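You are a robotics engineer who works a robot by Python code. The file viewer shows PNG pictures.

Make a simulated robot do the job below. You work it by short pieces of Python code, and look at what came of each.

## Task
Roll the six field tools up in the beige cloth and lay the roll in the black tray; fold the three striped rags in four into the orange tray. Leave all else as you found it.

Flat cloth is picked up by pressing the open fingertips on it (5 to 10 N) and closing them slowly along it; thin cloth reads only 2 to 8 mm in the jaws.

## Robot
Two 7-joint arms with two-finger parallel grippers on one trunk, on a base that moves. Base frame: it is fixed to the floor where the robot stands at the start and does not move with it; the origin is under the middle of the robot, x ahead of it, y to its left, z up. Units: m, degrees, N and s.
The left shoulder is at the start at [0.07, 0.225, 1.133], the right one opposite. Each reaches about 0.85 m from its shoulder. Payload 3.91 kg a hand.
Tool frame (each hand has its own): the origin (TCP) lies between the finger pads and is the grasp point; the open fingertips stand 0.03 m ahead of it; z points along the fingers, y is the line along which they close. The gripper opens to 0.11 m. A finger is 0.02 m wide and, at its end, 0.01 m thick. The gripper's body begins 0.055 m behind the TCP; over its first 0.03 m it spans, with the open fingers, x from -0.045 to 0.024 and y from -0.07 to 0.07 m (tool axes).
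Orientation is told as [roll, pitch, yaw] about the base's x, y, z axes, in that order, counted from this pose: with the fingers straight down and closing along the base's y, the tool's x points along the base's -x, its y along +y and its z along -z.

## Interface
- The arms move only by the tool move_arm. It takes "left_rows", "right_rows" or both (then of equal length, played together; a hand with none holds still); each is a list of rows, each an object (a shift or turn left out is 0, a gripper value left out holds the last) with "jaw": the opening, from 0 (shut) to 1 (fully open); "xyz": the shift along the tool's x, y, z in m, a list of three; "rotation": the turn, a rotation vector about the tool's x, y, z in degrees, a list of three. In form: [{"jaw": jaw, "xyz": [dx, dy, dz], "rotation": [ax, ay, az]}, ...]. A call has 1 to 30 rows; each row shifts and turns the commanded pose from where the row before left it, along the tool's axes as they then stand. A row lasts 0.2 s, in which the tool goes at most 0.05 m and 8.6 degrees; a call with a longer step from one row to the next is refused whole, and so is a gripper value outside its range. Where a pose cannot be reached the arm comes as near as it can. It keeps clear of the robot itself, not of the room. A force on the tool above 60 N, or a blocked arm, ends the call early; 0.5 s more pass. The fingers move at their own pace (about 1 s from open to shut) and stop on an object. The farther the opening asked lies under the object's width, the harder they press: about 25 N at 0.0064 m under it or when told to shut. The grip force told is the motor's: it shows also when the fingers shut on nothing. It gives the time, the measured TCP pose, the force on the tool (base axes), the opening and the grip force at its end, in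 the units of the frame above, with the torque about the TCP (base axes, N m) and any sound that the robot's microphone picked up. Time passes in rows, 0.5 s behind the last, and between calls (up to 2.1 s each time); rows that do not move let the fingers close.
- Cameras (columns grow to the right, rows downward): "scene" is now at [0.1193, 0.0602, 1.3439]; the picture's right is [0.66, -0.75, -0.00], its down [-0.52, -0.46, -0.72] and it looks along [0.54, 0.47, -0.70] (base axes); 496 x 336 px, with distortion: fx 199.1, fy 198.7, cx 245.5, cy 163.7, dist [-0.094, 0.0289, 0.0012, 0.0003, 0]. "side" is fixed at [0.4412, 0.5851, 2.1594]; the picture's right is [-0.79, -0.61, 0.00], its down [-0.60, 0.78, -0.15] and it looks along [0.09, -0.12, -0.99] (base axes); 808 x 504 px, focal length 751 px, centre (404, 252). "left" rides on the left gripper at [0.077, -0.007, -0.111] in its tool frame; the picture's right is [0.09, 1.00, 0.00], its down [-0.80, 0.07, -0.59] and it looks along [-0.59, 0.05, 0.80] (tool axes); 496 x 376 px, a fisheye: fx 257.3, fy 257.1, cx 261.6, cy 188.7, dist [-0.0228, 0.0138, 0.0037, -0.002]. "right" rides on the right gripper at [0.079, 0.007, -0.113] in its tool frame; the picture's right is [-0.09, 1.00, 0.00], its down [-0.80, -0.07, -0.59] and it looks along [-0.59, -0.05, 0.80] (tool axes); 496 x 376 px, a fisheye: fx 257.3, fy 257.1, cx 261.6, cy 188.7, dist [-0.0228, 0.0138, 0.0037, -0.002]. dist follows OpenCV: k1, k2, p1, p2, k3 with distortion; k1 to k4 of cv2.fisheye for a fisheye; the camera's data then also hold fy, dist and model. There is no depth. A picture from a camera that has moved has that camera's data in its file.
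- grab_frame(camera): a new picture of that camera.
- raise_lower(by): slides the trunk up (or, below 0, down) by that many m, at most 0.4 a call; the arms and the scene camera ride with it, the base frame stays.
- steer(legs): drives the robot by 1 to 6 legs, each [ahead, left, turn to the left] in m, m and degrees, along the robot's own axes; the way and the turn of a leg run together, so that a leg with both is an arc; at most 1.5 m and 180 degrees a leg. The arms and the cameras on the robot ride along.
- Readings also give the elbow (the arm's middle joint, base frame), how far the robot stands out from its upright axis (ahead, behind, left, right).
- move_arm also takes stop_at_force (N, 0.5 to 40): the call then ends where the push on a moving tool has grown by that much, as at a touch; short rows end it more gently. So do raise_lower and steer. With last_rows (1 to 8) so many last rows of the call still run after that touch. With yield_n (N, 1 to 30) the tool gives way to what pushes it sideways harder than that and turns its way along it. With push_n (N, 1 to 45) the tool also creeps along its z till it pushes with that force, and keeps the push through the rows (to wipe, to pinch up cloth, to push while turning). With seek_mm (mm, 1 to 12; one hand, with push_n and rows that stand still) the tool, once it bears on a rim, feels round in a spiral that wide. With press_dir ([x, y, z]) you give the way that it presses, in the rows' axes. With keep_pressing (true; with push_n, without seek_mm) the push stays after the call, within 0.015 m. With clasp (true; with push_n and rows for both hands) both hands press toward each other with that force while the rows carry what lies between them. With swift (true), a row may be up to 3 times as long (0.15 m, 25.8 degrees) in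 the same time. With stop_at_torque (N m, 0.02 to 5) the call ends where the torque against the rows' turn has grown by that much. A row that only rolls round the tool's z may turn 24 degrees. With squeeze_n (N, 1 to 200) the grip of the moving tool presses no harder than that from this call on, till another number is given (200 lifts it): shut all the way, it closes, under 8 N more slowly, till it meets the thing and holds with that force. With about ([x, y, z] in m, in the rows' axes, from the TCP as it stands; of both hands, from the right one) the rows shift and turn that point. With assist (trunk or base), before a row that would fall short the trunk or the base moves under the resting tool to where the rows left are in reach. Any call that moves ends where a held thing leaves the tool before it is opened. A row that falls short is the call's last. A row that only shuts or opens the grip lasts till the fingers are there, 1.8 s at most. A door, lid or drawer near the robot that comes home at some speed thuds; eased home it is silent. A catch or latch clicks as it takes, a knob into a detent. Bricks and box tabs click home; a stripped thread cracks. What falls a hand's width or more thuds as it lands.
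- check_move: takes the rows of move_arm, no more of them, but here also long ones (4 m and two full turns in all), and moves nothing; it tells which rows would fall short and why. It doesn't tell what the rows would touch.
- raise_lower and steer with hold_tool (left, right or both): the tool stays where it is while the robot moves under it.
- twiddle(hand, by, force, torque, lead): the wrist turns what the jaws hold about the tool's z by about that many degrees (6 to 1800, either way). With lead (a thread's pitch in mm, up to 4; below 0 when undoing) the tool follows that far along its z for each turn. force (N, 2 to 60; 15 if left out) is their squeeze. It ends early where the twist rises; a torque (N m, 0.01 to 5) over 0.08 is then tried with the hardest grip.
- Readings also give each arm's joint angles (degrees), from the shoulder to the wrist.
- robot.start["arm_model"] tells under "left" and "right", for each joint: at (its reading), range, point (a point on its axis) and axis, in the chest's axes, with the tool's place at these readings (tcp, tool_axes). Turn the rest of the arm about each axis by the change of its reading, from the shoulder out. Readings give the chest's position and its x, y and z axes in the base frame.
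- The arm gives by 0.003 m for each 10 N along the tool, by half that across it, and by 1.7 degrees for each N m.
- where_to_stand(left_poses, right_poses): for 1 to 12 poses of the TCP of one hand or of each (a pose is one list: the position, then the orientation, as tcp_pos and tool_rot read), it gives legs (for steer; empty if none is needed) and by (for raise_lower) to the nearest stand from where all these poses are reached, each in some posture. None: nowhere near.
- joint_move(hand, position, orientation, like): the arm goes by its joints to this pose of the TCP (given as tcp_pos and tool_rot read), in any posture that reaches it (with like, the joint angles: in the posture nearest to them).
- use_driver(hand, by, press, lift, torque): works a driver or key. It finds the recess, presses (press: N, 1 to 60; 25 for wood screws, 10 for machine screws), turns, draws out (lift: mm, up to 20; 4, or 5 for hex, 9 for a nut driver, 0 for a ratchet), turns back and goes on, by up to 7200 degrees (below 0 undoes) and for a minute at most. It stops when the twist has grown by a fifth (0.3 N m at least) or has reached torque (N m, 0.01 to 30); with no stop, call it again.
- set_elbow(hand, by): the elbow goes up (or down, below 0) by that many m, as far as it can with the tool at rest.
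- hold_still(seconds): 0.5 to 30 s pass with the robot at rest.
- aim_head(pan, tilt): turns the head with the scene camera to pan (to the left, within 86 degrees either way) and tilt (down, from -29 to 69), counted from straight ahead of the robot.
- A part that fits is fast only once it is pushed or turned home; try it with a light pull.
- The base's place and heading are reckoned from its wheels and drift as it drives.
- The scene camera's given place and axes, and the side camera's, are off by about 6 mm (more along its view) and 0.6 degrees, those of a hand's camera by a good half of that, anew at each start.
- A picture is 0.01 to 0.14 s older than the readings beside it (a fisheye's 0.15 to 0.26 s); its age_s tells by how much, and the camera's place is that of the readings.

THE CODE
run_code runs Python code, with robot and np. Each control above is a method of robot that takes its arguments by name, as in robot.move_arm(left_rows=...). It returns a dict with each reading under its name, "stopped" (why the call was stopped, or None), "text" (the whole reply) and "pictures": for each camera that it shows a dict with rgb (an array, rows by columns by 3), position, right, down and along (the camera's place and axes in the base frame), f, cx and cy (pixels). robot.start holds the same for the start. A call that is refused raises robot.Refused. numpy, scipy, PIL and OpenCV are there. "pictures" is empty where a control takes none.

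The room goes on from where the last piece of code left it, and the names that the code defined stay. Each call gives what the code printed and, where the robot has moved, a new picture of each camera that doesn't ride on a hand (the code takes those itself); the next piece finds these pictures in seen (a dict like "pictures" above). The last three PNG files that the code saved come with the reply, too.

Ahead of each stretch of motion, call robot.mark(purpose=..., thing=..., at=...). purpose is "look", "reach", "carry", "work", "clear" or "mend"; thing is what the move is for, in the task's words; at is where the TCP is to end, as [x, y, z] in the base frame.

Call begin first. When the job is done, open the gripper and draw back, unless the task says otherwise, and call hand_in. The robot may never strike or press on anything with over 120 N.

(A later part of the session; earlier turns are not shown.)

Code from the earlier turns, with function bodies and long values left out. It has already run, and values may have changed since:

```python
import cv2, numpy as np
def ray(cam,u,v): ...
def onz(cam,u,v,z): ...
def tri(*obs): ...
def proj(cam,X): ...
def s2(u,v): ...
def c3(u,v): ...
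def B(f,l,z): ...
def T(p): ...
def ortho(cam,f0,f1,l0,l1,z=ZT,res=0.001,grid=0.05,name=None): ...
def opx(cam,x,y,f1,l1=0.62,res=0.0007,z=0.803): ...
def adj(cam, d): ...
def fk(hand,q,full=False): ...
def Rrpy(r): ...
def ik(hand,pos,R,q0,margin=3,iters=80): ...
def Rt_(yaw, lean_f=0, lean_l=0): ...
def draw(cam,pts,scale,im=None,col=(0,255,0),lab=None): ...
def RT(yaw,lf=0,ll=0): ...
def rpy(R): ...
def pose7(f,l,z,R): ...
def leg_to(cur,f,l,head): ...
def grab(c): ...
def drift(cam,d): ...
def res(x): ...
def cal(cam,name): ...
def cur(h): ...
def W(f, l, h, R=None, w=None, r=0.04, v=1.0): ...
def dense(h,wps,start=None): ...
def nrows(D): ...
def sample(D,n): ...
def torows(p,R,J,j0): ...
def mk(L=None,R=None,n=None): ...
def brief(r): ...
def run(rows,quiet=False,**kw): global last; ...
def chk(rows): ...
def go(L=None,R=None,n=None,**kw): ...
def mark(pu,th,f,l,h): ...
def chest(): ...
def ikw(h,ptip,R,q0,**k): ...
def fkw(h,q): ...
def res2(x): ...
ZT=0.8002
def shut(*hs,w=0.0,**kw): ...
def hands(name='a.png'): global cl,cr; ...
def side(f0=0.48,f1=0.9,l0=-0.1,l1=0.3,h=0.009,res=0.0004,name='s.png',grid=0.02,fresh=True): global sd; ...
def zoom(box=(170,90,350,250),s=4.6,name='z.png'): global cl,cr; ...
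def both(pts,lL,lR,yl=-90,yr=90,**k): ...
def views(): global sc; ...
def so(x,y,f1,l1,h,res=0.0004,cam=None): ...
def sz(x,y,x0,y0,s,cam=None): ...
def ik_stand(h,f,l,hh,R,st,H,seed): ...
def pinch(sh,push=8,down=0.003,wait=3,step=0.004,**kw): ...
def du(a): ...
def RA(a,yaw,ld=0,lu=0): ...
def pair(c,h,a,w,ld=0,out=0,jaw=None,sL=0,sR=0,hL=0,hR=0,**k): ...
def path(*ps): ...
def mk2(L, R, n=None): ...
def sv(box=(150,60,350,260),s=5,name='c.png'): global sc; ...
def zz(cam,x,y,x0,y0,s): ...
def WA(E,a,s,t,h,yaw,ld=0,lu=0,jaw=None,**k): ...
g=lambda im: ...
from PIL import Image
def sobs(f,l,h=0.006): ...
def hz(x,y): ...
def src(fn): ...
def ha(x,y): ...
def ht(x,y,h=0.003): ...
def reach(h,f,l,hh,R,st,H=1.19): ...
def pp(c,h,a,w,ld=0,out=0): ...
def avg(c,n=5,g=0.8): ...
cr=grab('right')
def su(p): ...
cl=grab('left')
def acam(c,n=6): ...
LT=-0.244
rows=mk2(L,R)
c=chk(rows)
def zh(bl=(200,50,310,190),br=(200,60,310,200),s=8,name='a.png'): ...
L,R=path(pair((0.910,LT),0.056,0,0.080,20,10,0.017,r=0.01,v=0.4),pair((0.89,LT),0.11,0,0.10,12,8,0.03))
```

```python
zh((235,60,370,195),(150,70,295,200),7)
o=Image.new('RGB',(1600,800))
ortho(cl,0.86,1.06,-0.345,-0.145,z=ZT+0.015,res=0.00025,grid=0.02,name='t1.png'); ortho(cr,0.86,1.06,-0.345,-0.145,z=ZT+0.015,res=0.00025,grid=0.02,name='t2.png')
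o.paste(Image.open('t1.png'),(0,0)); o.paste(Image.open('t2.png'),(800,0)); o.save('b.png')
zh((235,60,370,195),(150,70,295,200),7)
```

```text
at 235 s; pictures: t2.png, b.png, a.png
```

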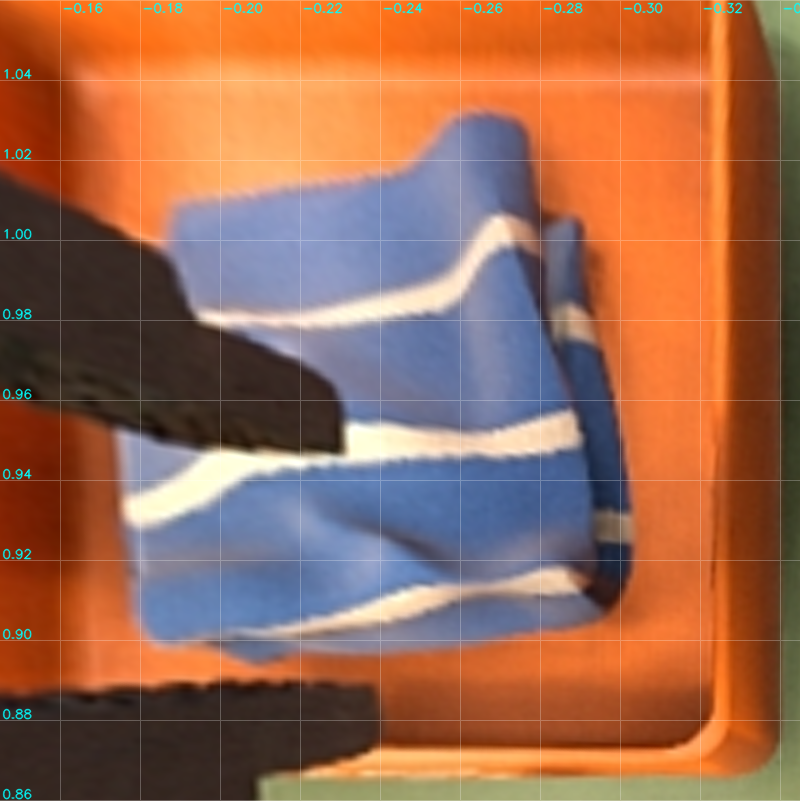

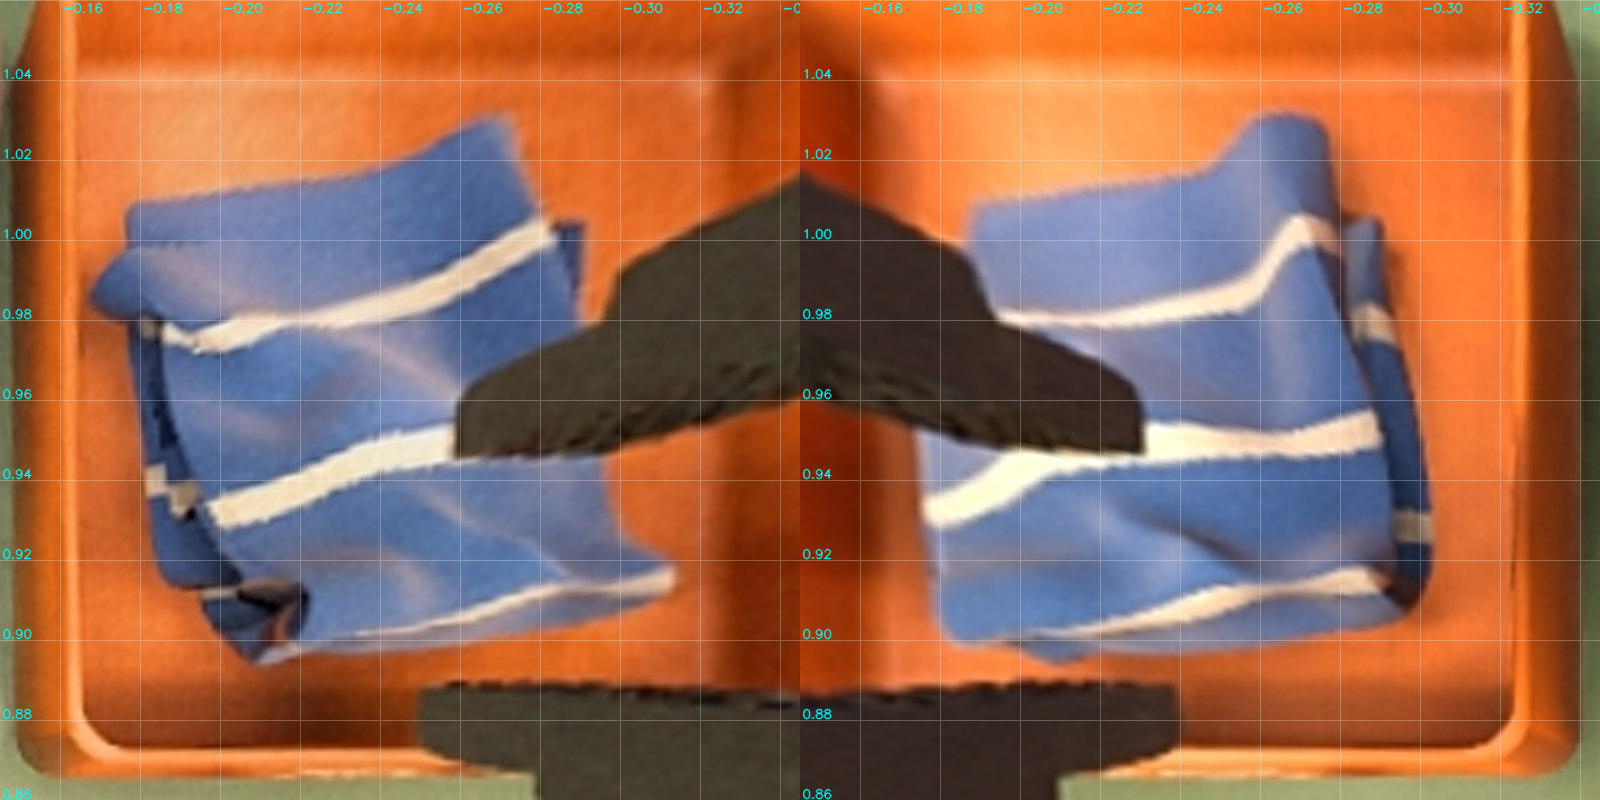

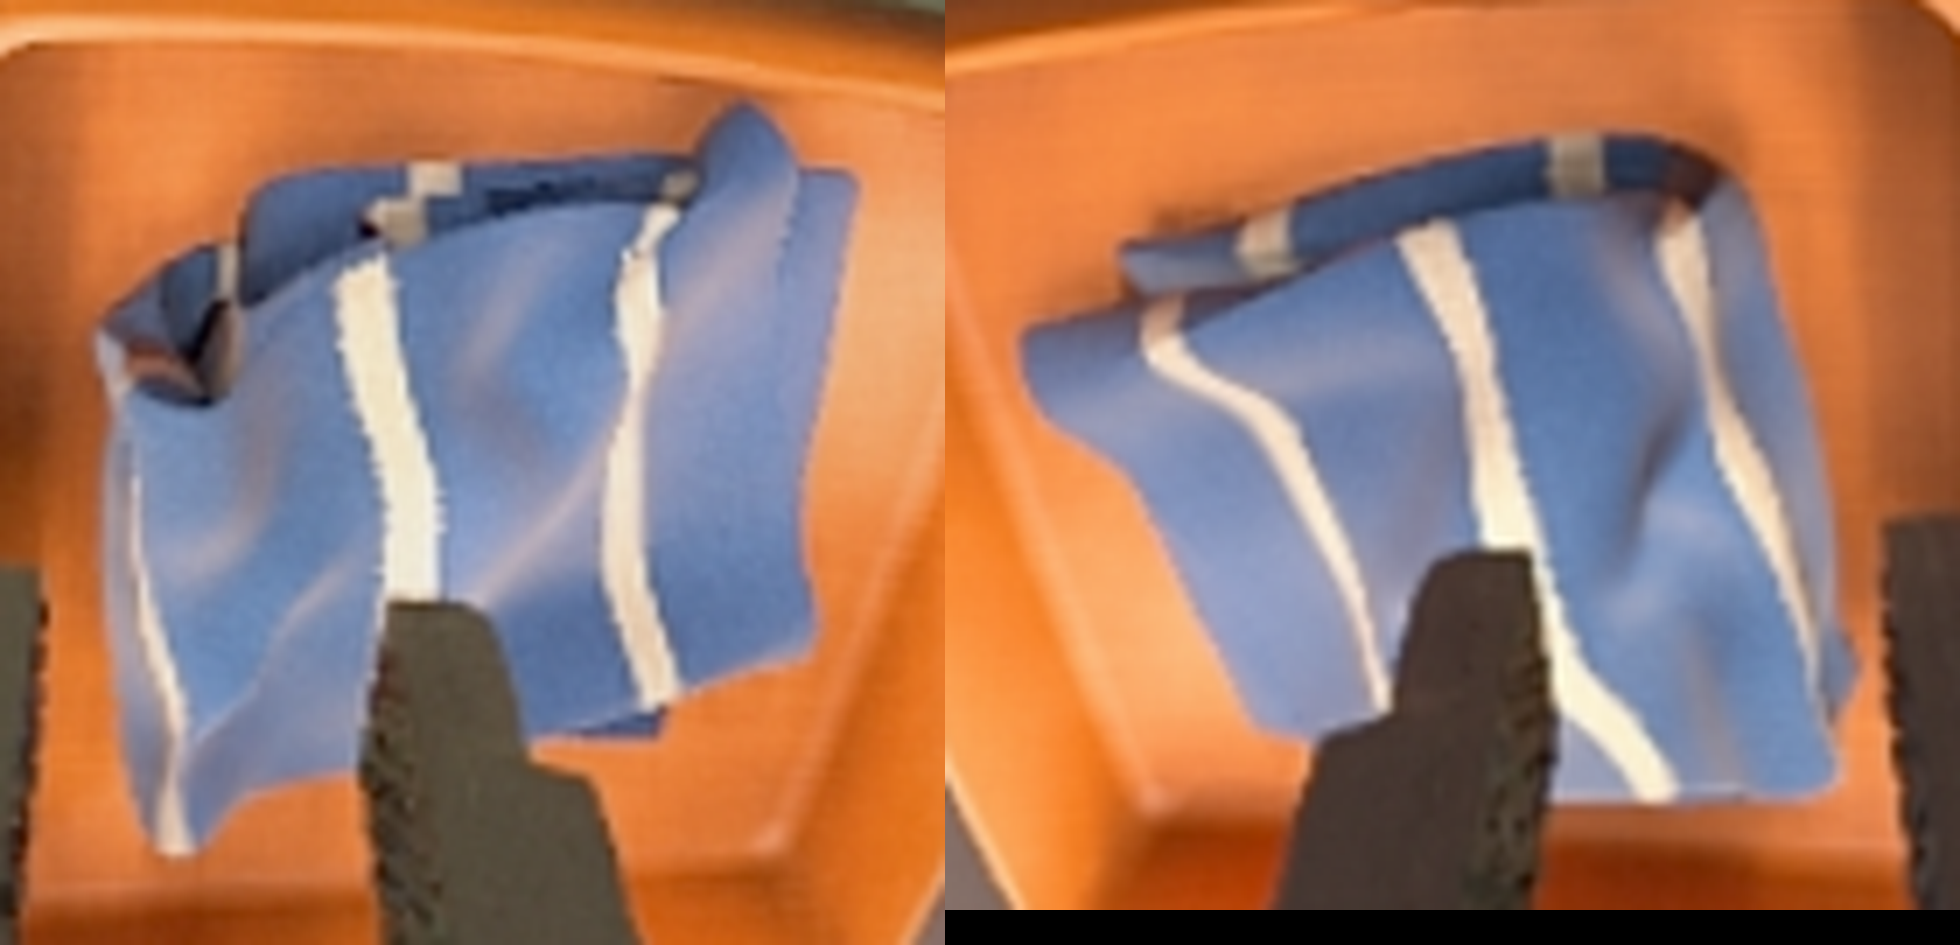

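```python
ST=(0.3154,-0.0494,-8.1)
def show(K):
    for k,ps in K.items():
        o=[reach(*p,ST,1.19) for p in ps]
        print('  %-10s'%k,*[(np.round(q).astype(int).tolist(),round(float(e),4)) for q,e in o])
for a1,S in [(35,(0.71,-0.11)),(30,(0.72,-0.14)),(-42,(0.72,-0.10))]:
    d1,u1=du(a1); S=np.array(S); H=S+0.045*d1; a2=a1-90*np.sign(a1)
    print(a1,S)
    show({'start':pp(H-0.13*d1,0.13,a1,0.214,-10),'mid':pp(H-0.06*d1,0.085,a1,0.214,-22),'end':pp(H,0.012,a1,0.214,-28),
      'pinch2':pp(S,0,a2,0.09,0,10),'up2':pp(S+[0.02,0],0.14,a2*0.7,0.09,0,10)})
```

```text
35 [ 0.71 -0.11]
  start      ([105, 26, -96, 133, -72, 15, 153], 0.0) ([120, 26, -121, 110, -74, 26, 34], 0.0)
  mid        ([98, 42, -105, 123, -66, 18, 125], 0.0) ([110, 0, -129, 77, -79, 39, 22], 0.0003)
  end        ([90, 44, -112, 106, -61, 21, 106], 0.0) ([94, -19, -143, 44, -80, 48, 11], 0.0159)
  pinch2     ([101, 16, -124, 95, -53, 16, 33], 0.0) ([92, 25, -114, 118, -62, -16, 137], 0.0)
  up2        ([114, 25, -113, 103, -65, 25, 50], 0.0) ([110, 31, -103, 121, -70, 8, 121], 0.0)
30 [ 0.72 -0.14]
  start      ([104, 22, -96, 127, -73, 16, 145], 0.0) ([121, 31, -123, 111, -75, 25, 35], 0.0)
  mid        ([97, 35, -104, 116, -67, 21, 120], 0.0) ([110, 5, -130, 78, -79, 38, 23], 0.0002)
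  end        ([90, 35, -111, 98, -63, 25, 102], 0.0) ([94, -14, -143, 45, -80, 48, 11], 0.0146)
  pinch2     ([100, 9, -124, 87, -53, 20, 28], 0.0001) ([93, 29, -114, 119, -62, -16, 138], 0.0)
  up2        ([113, 18, -113, 96, -65, 28, 46], 0.0001) ([111, 35, -105, 121, -70, 8, 121], 0.0)
-42 [ 0.72 -0.1 ]
  start      ([120, 30, -120, 113, -75, 25, 43], 0.0) ([106, 27, -98, 131, -72, 17, 139], 0.0)
  mid        ([110, 6, -128, 80, -79, 38, 30], 0.0) ([99, 38, -107, 116, -69, 22, 113], 0.0001)
  end        ([94, -15, -143, 44, -80, 51, 16], 0.0121) ([92, 36, -114, 97, -65, 27, 95], 0.0001)
  pinch2     ([92, 24, -113, 118, -64, -17, 147], 0.0001) ([101, 11, -125, 90, -53, 20, 24], 0.0002)
  up2        ([110, 31, -103, 122, -72, 6, 133], 0.0001) ([114, 18, -115, 96, -65, 30, 37], 0.0)
at 235 s; pictures: none, as the robot has not moved
```

```python
a1=32; S=np.array([0.715,-0.125]); d1,u1=du(a1); Hh=S+0.045*d1
show({'mid':pp(Hh-0.06*d1,0.085,a1,0.214,-16),'end':pp(Hh,0.010,a1,0.214,-18),'sweep':pp(Hh+0.03*d1,0.012,a1,0.214,-10)})
PL=np.array([0.6495,-0.088]); PR=np.array([0.6445,-0.302]); a0=-1.3
mark('reach','red rag',0.647,-0.195,0.006)
L=[W(0.80,-0.16,0.11,RT(-90),0.04),W(PL[0]+0.005,PL[1],0.05,RT(-90+a0),0.04,r=0.03),W(*PL,0.006,RT(-90+a0),0.04,v=0.6)]
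R=[W(0.80,-0.298,0.11,RT(90),0.04),W(PR[0]+0.005,PR[1],0.05,RT(90+a0),0.04,r=0.03),W(*PR,0.006,RT(90+a0),0.04,v=0.6)]
r=run(mk2(L,R)); hands()
```

```text
mid        ([100, 35, -105, 122, -68, 15, 127], 0.0) ([112, 10, -126, 86, -74, 32, 29], 0.0)
  end        ([93, 37, -113, 108, -63, 13, 110], 0.0001) ([99, -7, -136, 58, -71, 39, 21], 0.0001)
  sweep      ([96, 36, -115, 109, -65, 7, 111], 0.0) ([100, -4, -132, 62, -66, 32, 25], 0.0)
left tip f,l,h [ 0.6494 -0.0887  0.0066] rpy [ -0.2   0.3 -90.9] F [-1.3  2.8  0.5] open 0.04 grip 0.1 q [  98   12 -115  114  -66   -2  107]
right tip f,l,h [ 0.6439 -0.3026  0.0057] rpy [ 0.2 -0.3 89.2] F [0.7 2.  0.7] open 0.04 grip 0.0 q [ 103   50 -124  124  -65   -6   63]
t 237.7 chest z 1.1893 stopped None ["left joints allow a turn about the tool's z of: [280.0, -70.0]", "right joints allow a turn about the tool's z of: [110.0, -240.0]"]
at 238 s; pictures: scene, side, a.png
```

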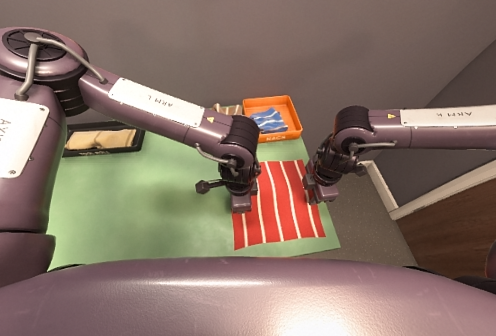

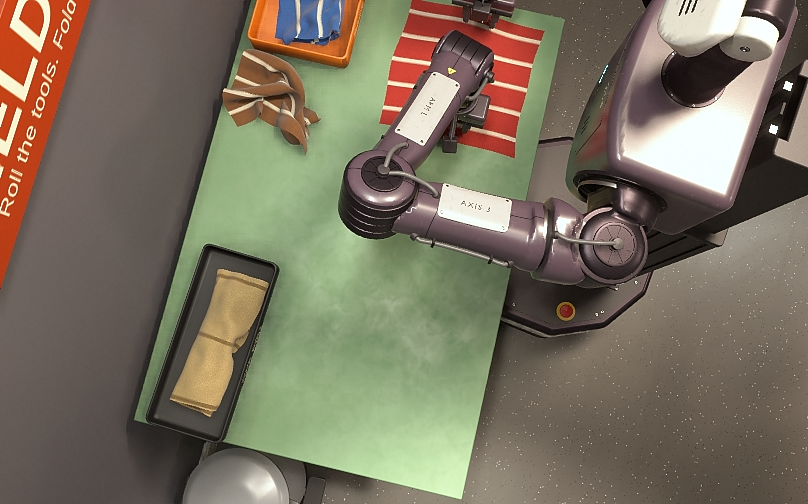

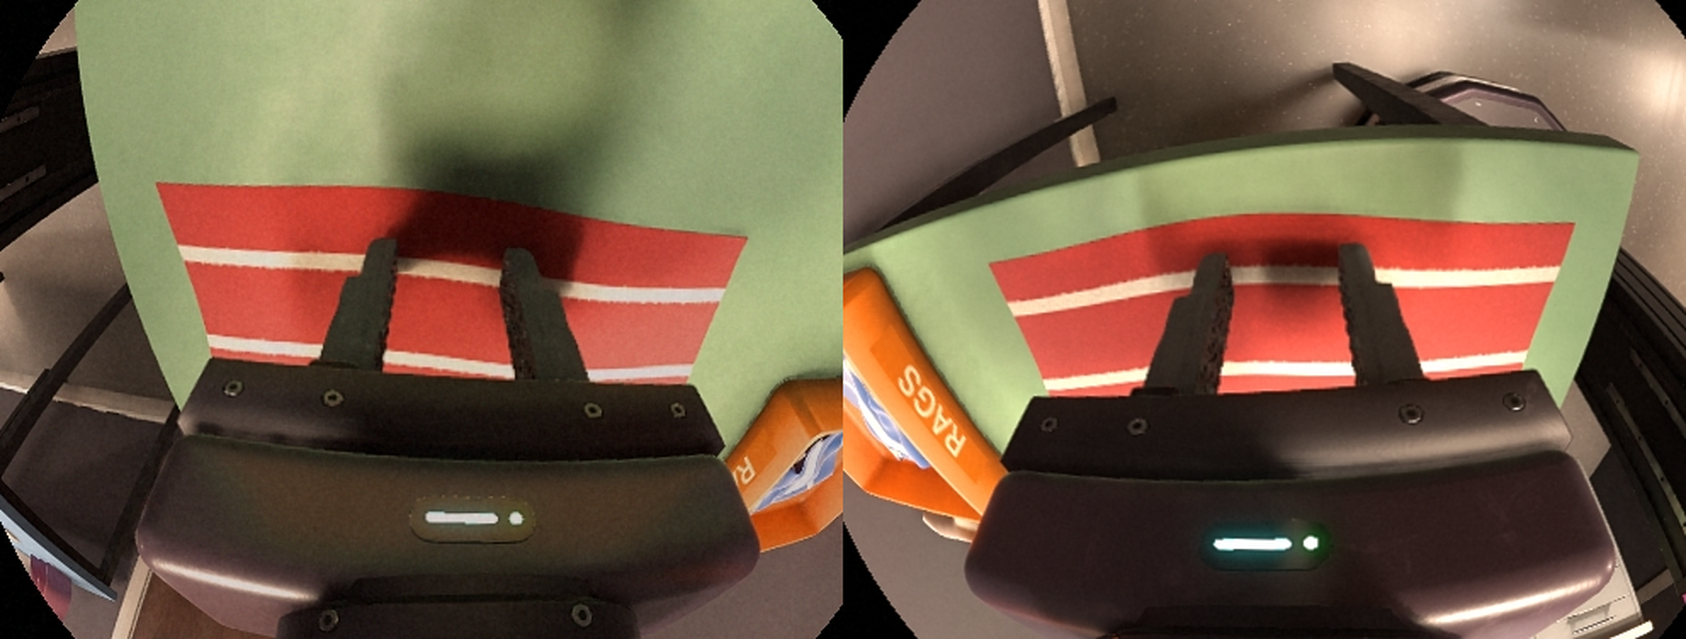

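```python
c=[ht(*p,0.001) for p in [(157,183),(748,238),(1574,224),(990,264)]]; print(c,(c[0]+c[1])/2,(c[2]+c[3])/2)
if abs((c[0][0]+c[1][0])/2-0.6525)<0.004 and abs((c[2][0]+c[3][0])/2-0.6495)<0.004:
    mark('work','red rag',0.647,-0.195,0.001)
    r=pinch({'left':0,'right':0},push=8,down=0.004,wait=2); hands()
```

```text
[array([ 0.5217, -0.0582]), array([ 0.7851, -0.0648]), array([ 0.5166, -0.3129]), array([ 0.7788, -0.3194])] [ 0.6534 -0.0615] [ 0.6477 -0.3162]
left tip f,l,h [ 0.6493 -0.0892  0.0011] rpy [  0.3   0.  -91.2] F [-2.  0.  7.] open 0.0019 grip 25.3 q [  97   12 -115  114  -66   -4  106]
right tip f,l,h [ 0.645  -0.3022  0.0007] rpy [-0.  -0.2 88.9] F [-0.4  0.8  7.7] open 0.0019 grip 24.7 q [ 102   49 -124  123  -64   -7   63]
t 243.3 chest z 1.1894 stopped None ["left joints allow a turn about the tool's z of: [270.0, -70.0]", "right joints allow a turn about the tool's z of: [110.0, -240.0]"]
at 243 s; pictures: scene, side, a.png
```

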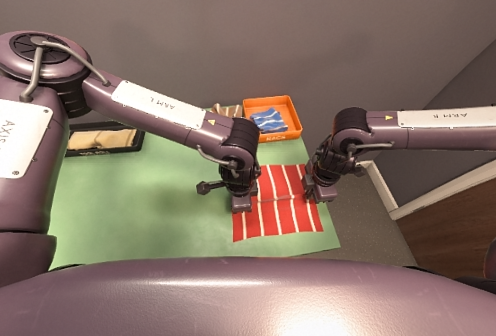

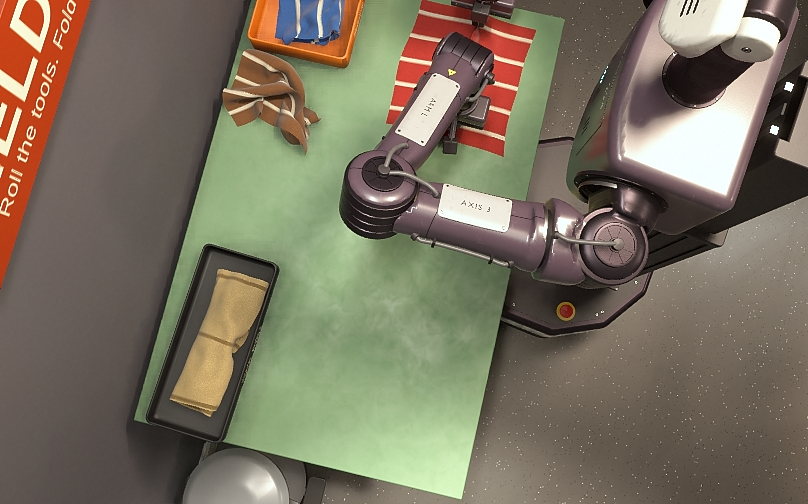

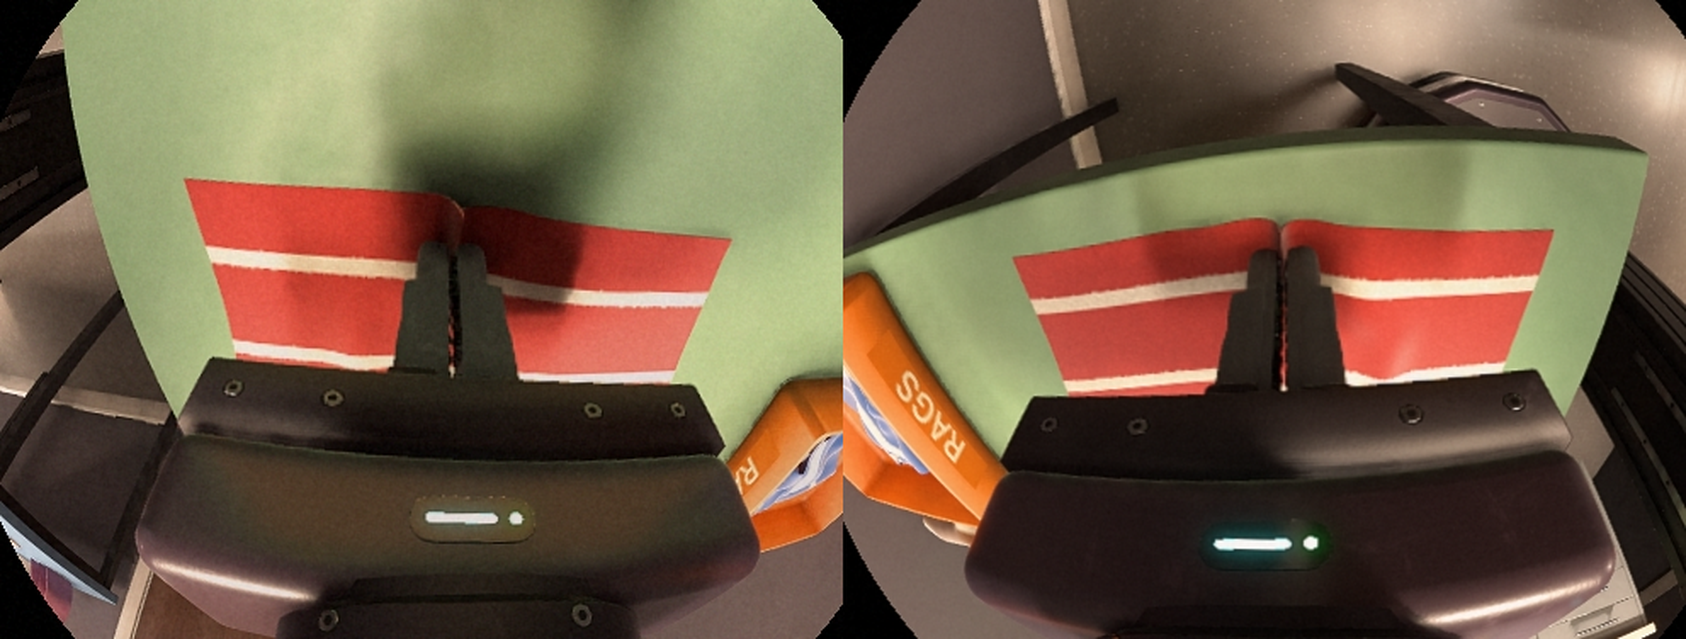

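```python
c=[ht(*p,0.001) for p in [(184,179),(731,239),(1553,230),(1013,258)]]; print(c)
print('near/far left',0.6493-c[0][0],c[1][0]-0.6493,'right',0.645-c[2][0],c[3][0]-0.645)
st=Hh-0.13*d1; print(st)
mark('work','red rag',st[0],st[1],0.135)
L,R=path(pair((0.647,-0.195),0.05,0,0.214,0,0,0.0,v=0.6),pair((0.645,-0.19),0.125,12,0.215,0,0,0.0,r=0.02,v=0.7),pair(st,0.137,a1,0.215,-8,0,0.0,v=0.7))
rows=mk2(L,R); c=chk(rows)
if 'every row' in c['text']:
    r=run(rows); hands(); sv()
```

```text
[array([ 0.5412, -0.0553]), array([ 0.771 , -0.0665]), array([ 0.5327, -0.3118]), array([ 0.7606, -0.3221])]
near/far left 0.10809999999999997 0.12170000000000003 right 0.11230000000000007 0.11560000000000004
[ 0.6429 -0.17  ]
10 rows: every row is in reach
left tip f,l,h [ 0.587  -0.0786  0.1347] rpy [ -8.3   0.2 -57.9] F [-0.7  1.1  0.1] open 0.0019 grip 25.2 q [ 112   23 -100  132  -68   18  151]
right tip f,l,h [ 0.6988 -0.2606  0.1334] rpy [  7.7   0.1 122.1] F [ 0.5  0.3 -1.6] open 0.0019 grip 25.2 q [ 122   31 -121  114  -74   24   36]
t 245.8 chest z 1.1896 stopped None ["left joints allow a turn about the tool's z of: [330.0, -20.0]", "right joints allow a turn about the tool's z of: [130.0, -220.0]"]
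at 247 s; pictures: scene, side, a.png, c.png
```

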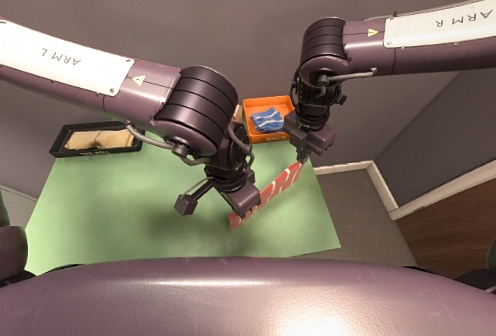

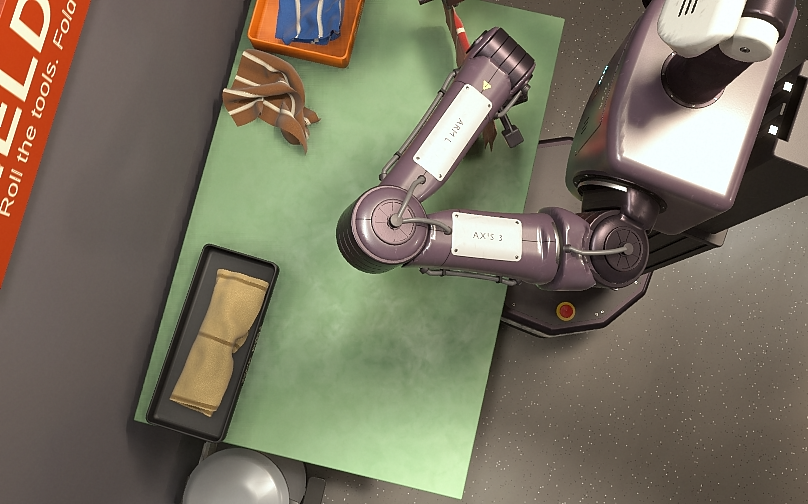

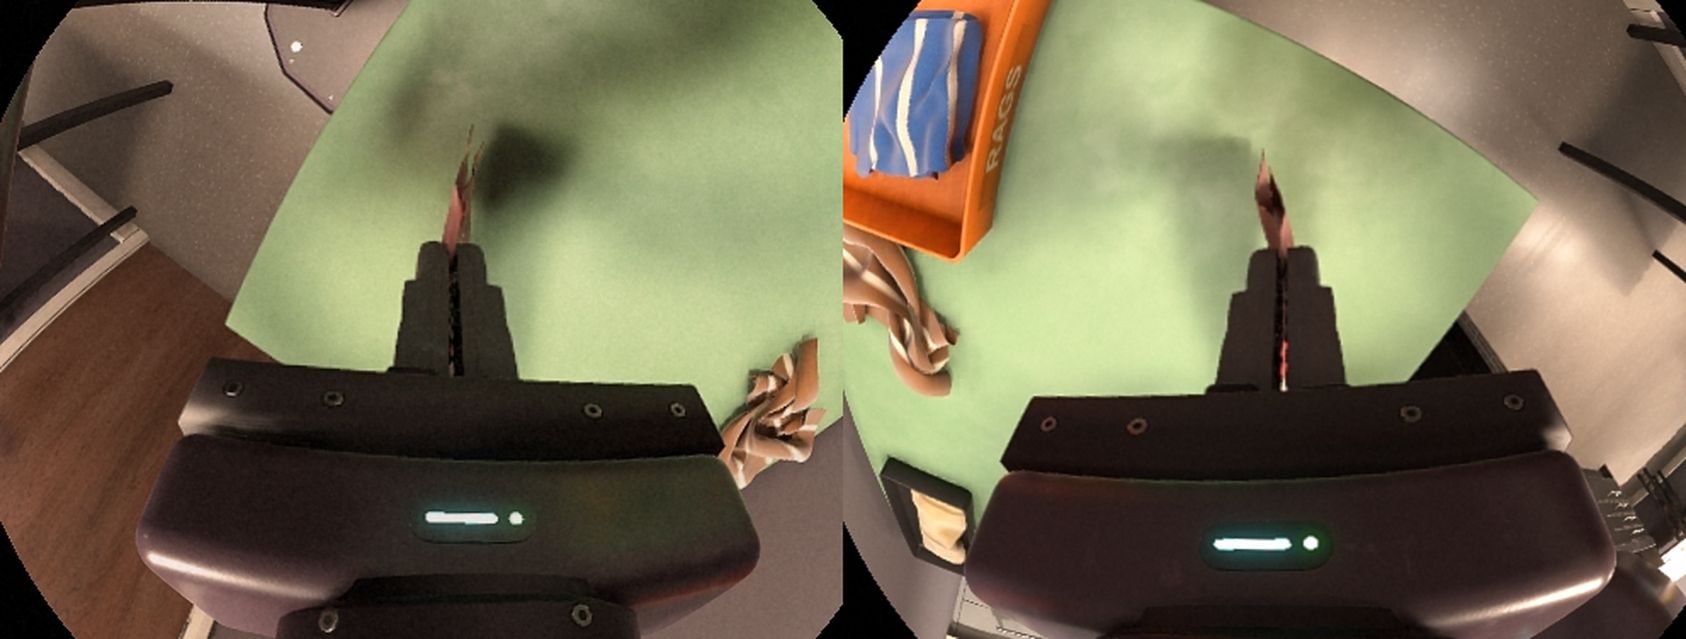

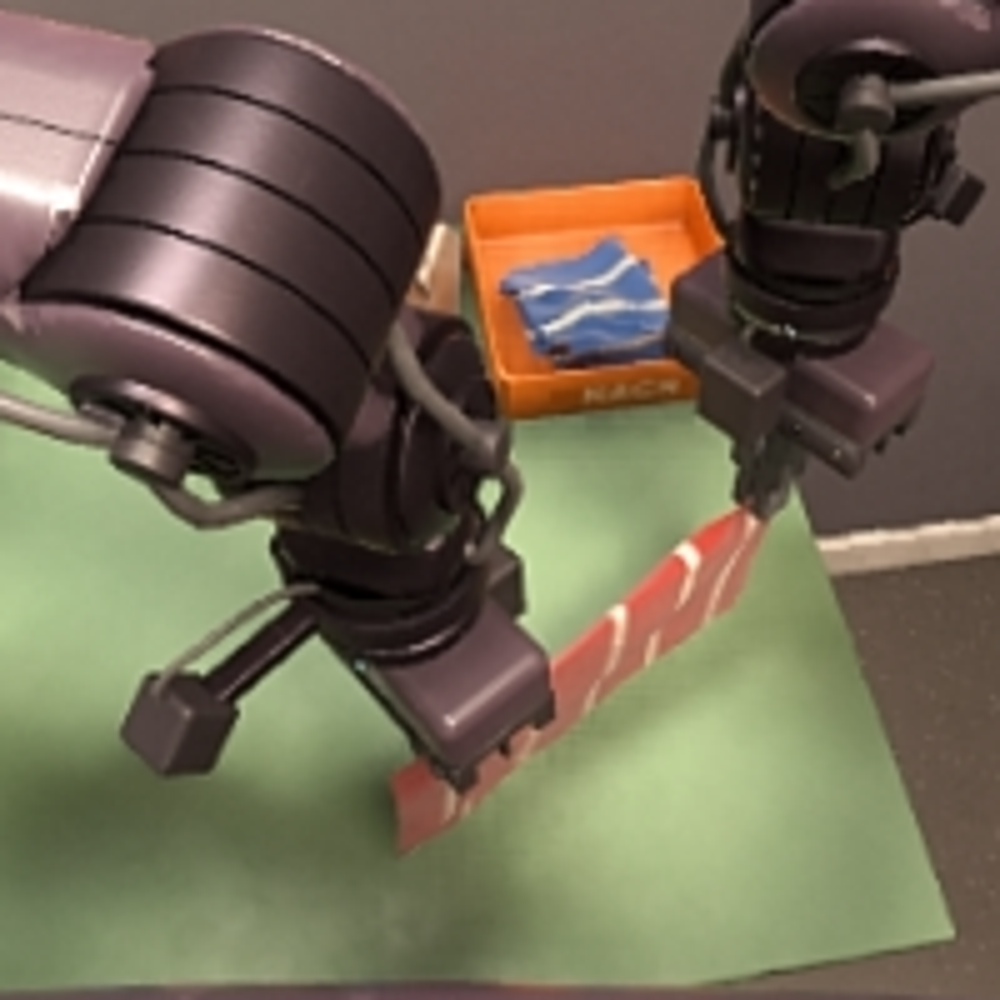

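```python
b0=st+0.032*u1
def P(s): return b0+s*d1
E1=P(0.142); print(E1)
mark('work','red rag',E1[0],E1[1],0.01)
L,R=path(pair(P(0.012),0.130,a1,0.215,-10,0,0.0,r=0.012,v=0.5),pair(P(0.05),0.103,a1,0.215,-14,0,0.0,r=0.02,v=0.5),pair(P(0.095),0.065,a1,0.215,-17,0,0.0,r=0.02,v=0.5),
         pair(P(0.128),0.026,a1,0.215,-18,0,0.0,r=0.01,v=0.4),pair(E1,0.011,a1,0.215,-18,0,0.0,v=0.3))
rows=mk2(L,R); c=chk(rows)
if 'every row' in c['text']:
    r=run(rows); hands(); sv()
```

```text
[ 0.7464 -0.0677]
12 rows: every row is in reach
left tip f,l,h [0.6897 0.0235 0.0111] rpy [-17.8   0.2 -58. ] F [-0.4 -0.4  0.9] open 0.0019 grip 24.9 q [  99   43 -120  114  -60   13  109]
right tip f,l,h [ 0.8028 -0.1603  0.009 ] rpy [ 18.3  -0.3 121.9] F [-0.7  4.4 -0.1] open 0.0019 grip 24.9 q [ 100  -12 -136   58  -70   41   26]
t 250.2 chest z 1.1893 stopped None ["left joints allow a turn about the tool's z of: [290.0, -70.0]", "right joints allow a turn about the tool's z of: [150.0, -200.0]"]
at 250 s; pictures: scene, side, a.png, c.png
```

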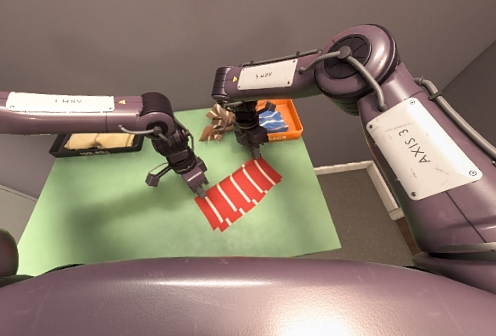

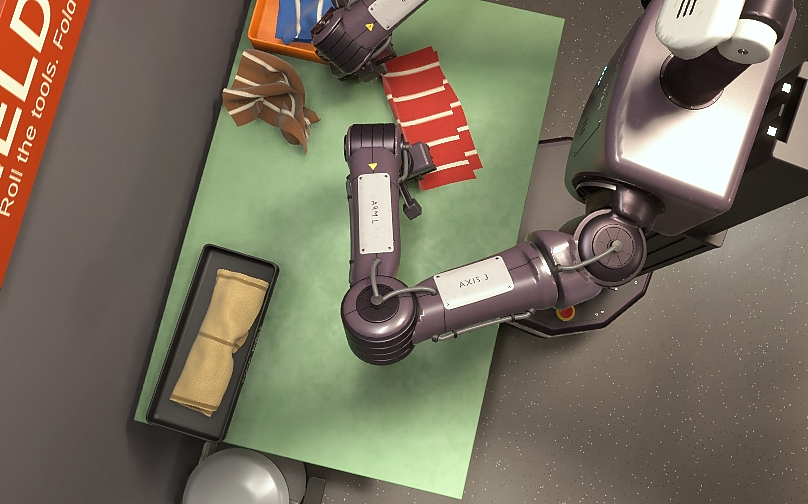

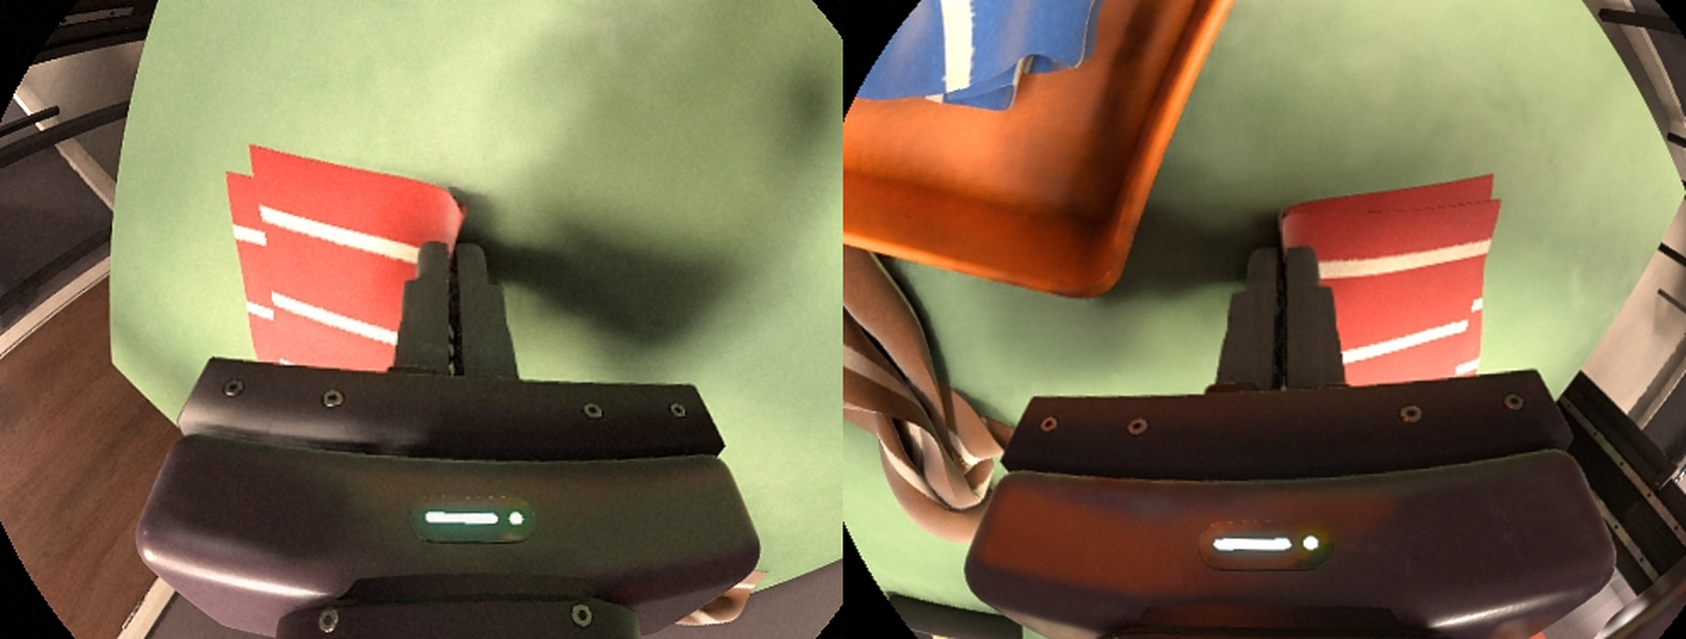

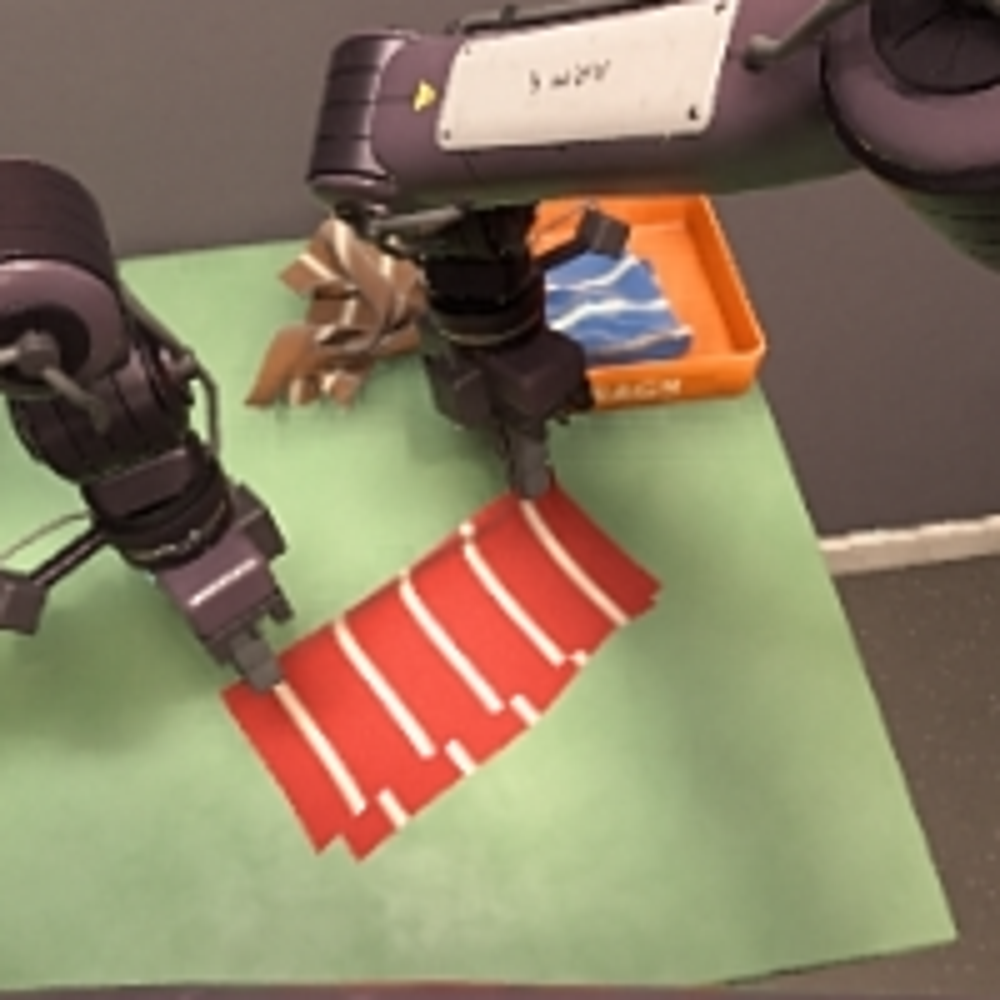

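```python
sc=acam('scene')
ortho(sc,0.54,0.88,-0.28,0.10,z=ZT+0.003,res=0.0004,grid=0.02,name='a.png')
side(0.54,0.88,-0.28,0.10,h=0.003,res=0.0004)
for p in [(250,145),(226,173),(1493,175),(1501,200)]: print(p,ht(*p,0.002))
```

```text
(250, 145) [ 0.5838 -0.003 ]
(226, 173) [ 0.5765 -0.0258]
(1493, 175) [ 0.7221 -0.2353]
(1501, 200) [ 0.7084 -0.2277]
at 250 s; pictures: a.png, s.png
```

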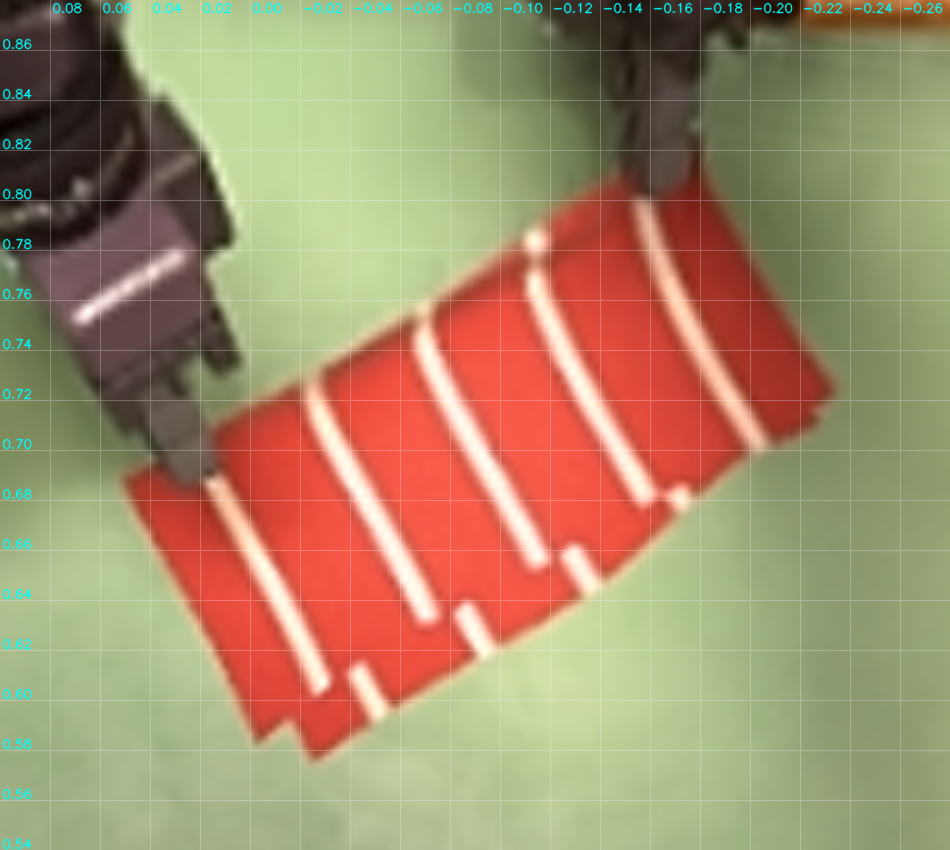

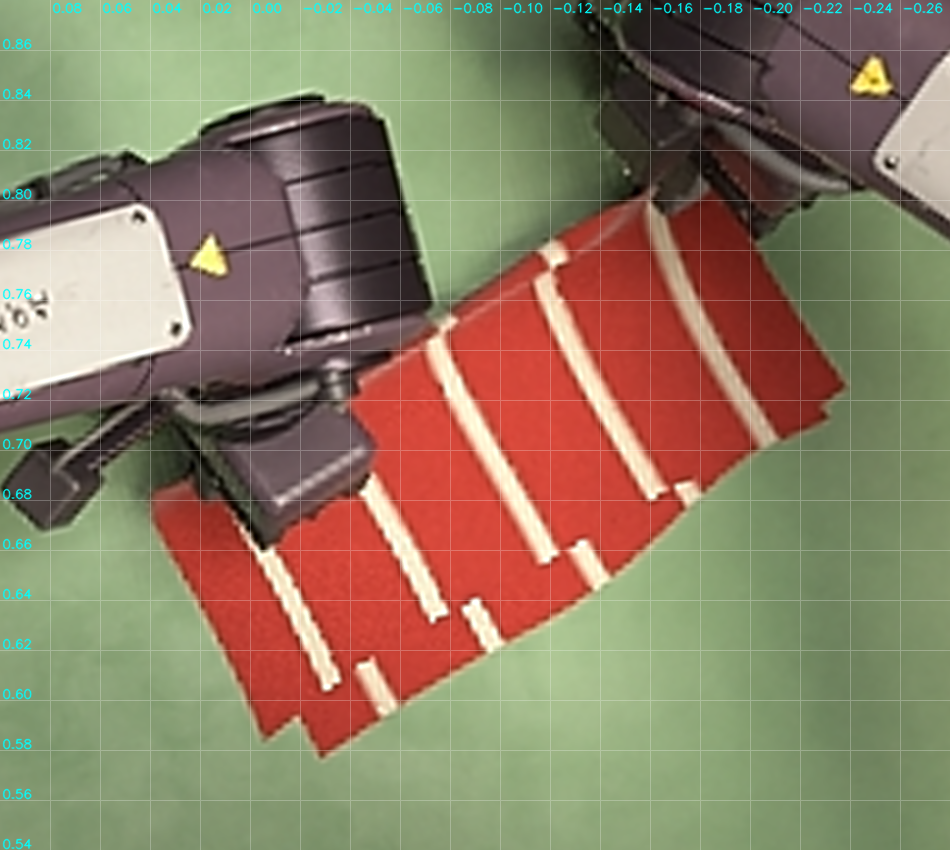

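```python
A2=-58.5; d2,u2=du(A2); C2=np.array([0.6975,-0.095])
mark('clear','red rag',*(E1+0.03*d1),0.04)
L,R=path(pair(E1+0.010*d1,0.016,a1,0.215,-17,0,0.022,r=0.003,v=0.2),pair(E1+0.028*d1,0.016,a1,0.215,-12,0,0.024,r=0.008,v=0.4),pair(E1+0.03*d1,0.05,a1-3,0.21,-5,0,0.035,r=0.015,v=0.7))
r=run(mk2(L,R),quiet=True)
mark('reach','red rag',*C2,0.035)
L,R=path(pair((0.745,-0.07),0.07,5,0.185,0,2,0.04),pair((0.715,-0.085),0.07,-28,0.15,0,5,0.04),pair(C2,0.055,-52,0.115,0,7,0.04,r=0.02),pair(C2,0.035,A2,0.098,0,8,0.04))
rows=mk2(L,R); c=chk(rows)
if 'every row' in c['text']:
    r=run(rows); hands(); sv()
```

```text
13 rows: every row is in reach
left tip f,l,h [ 0.7398 -0.0691  0.0351] rpy [  -0.1   -7.9 -148.4] F [-1.2  1.2  2.2] open 0.04 grip 0.1 q [ 107   19 -123  103  -56   17   33]
right tip f,l,h [ 0.6562 -0.1204  0.0345] rpy [-0.2 -7.9 31.5] F [ 0.9  2.  -1. ] open 0.04 grip 0.0 q [  96   20 -108  122  -69  -11  150]
t 256.2 chest z 1.1885 stopped None ["left joints allow a turn about the tool's z of: [220.0, -150.0]", "right joints allow a turn about the tool's z of: [20.0, -340.0]"]
at 256 s; pictures: scene, side, a.png, c.png
```

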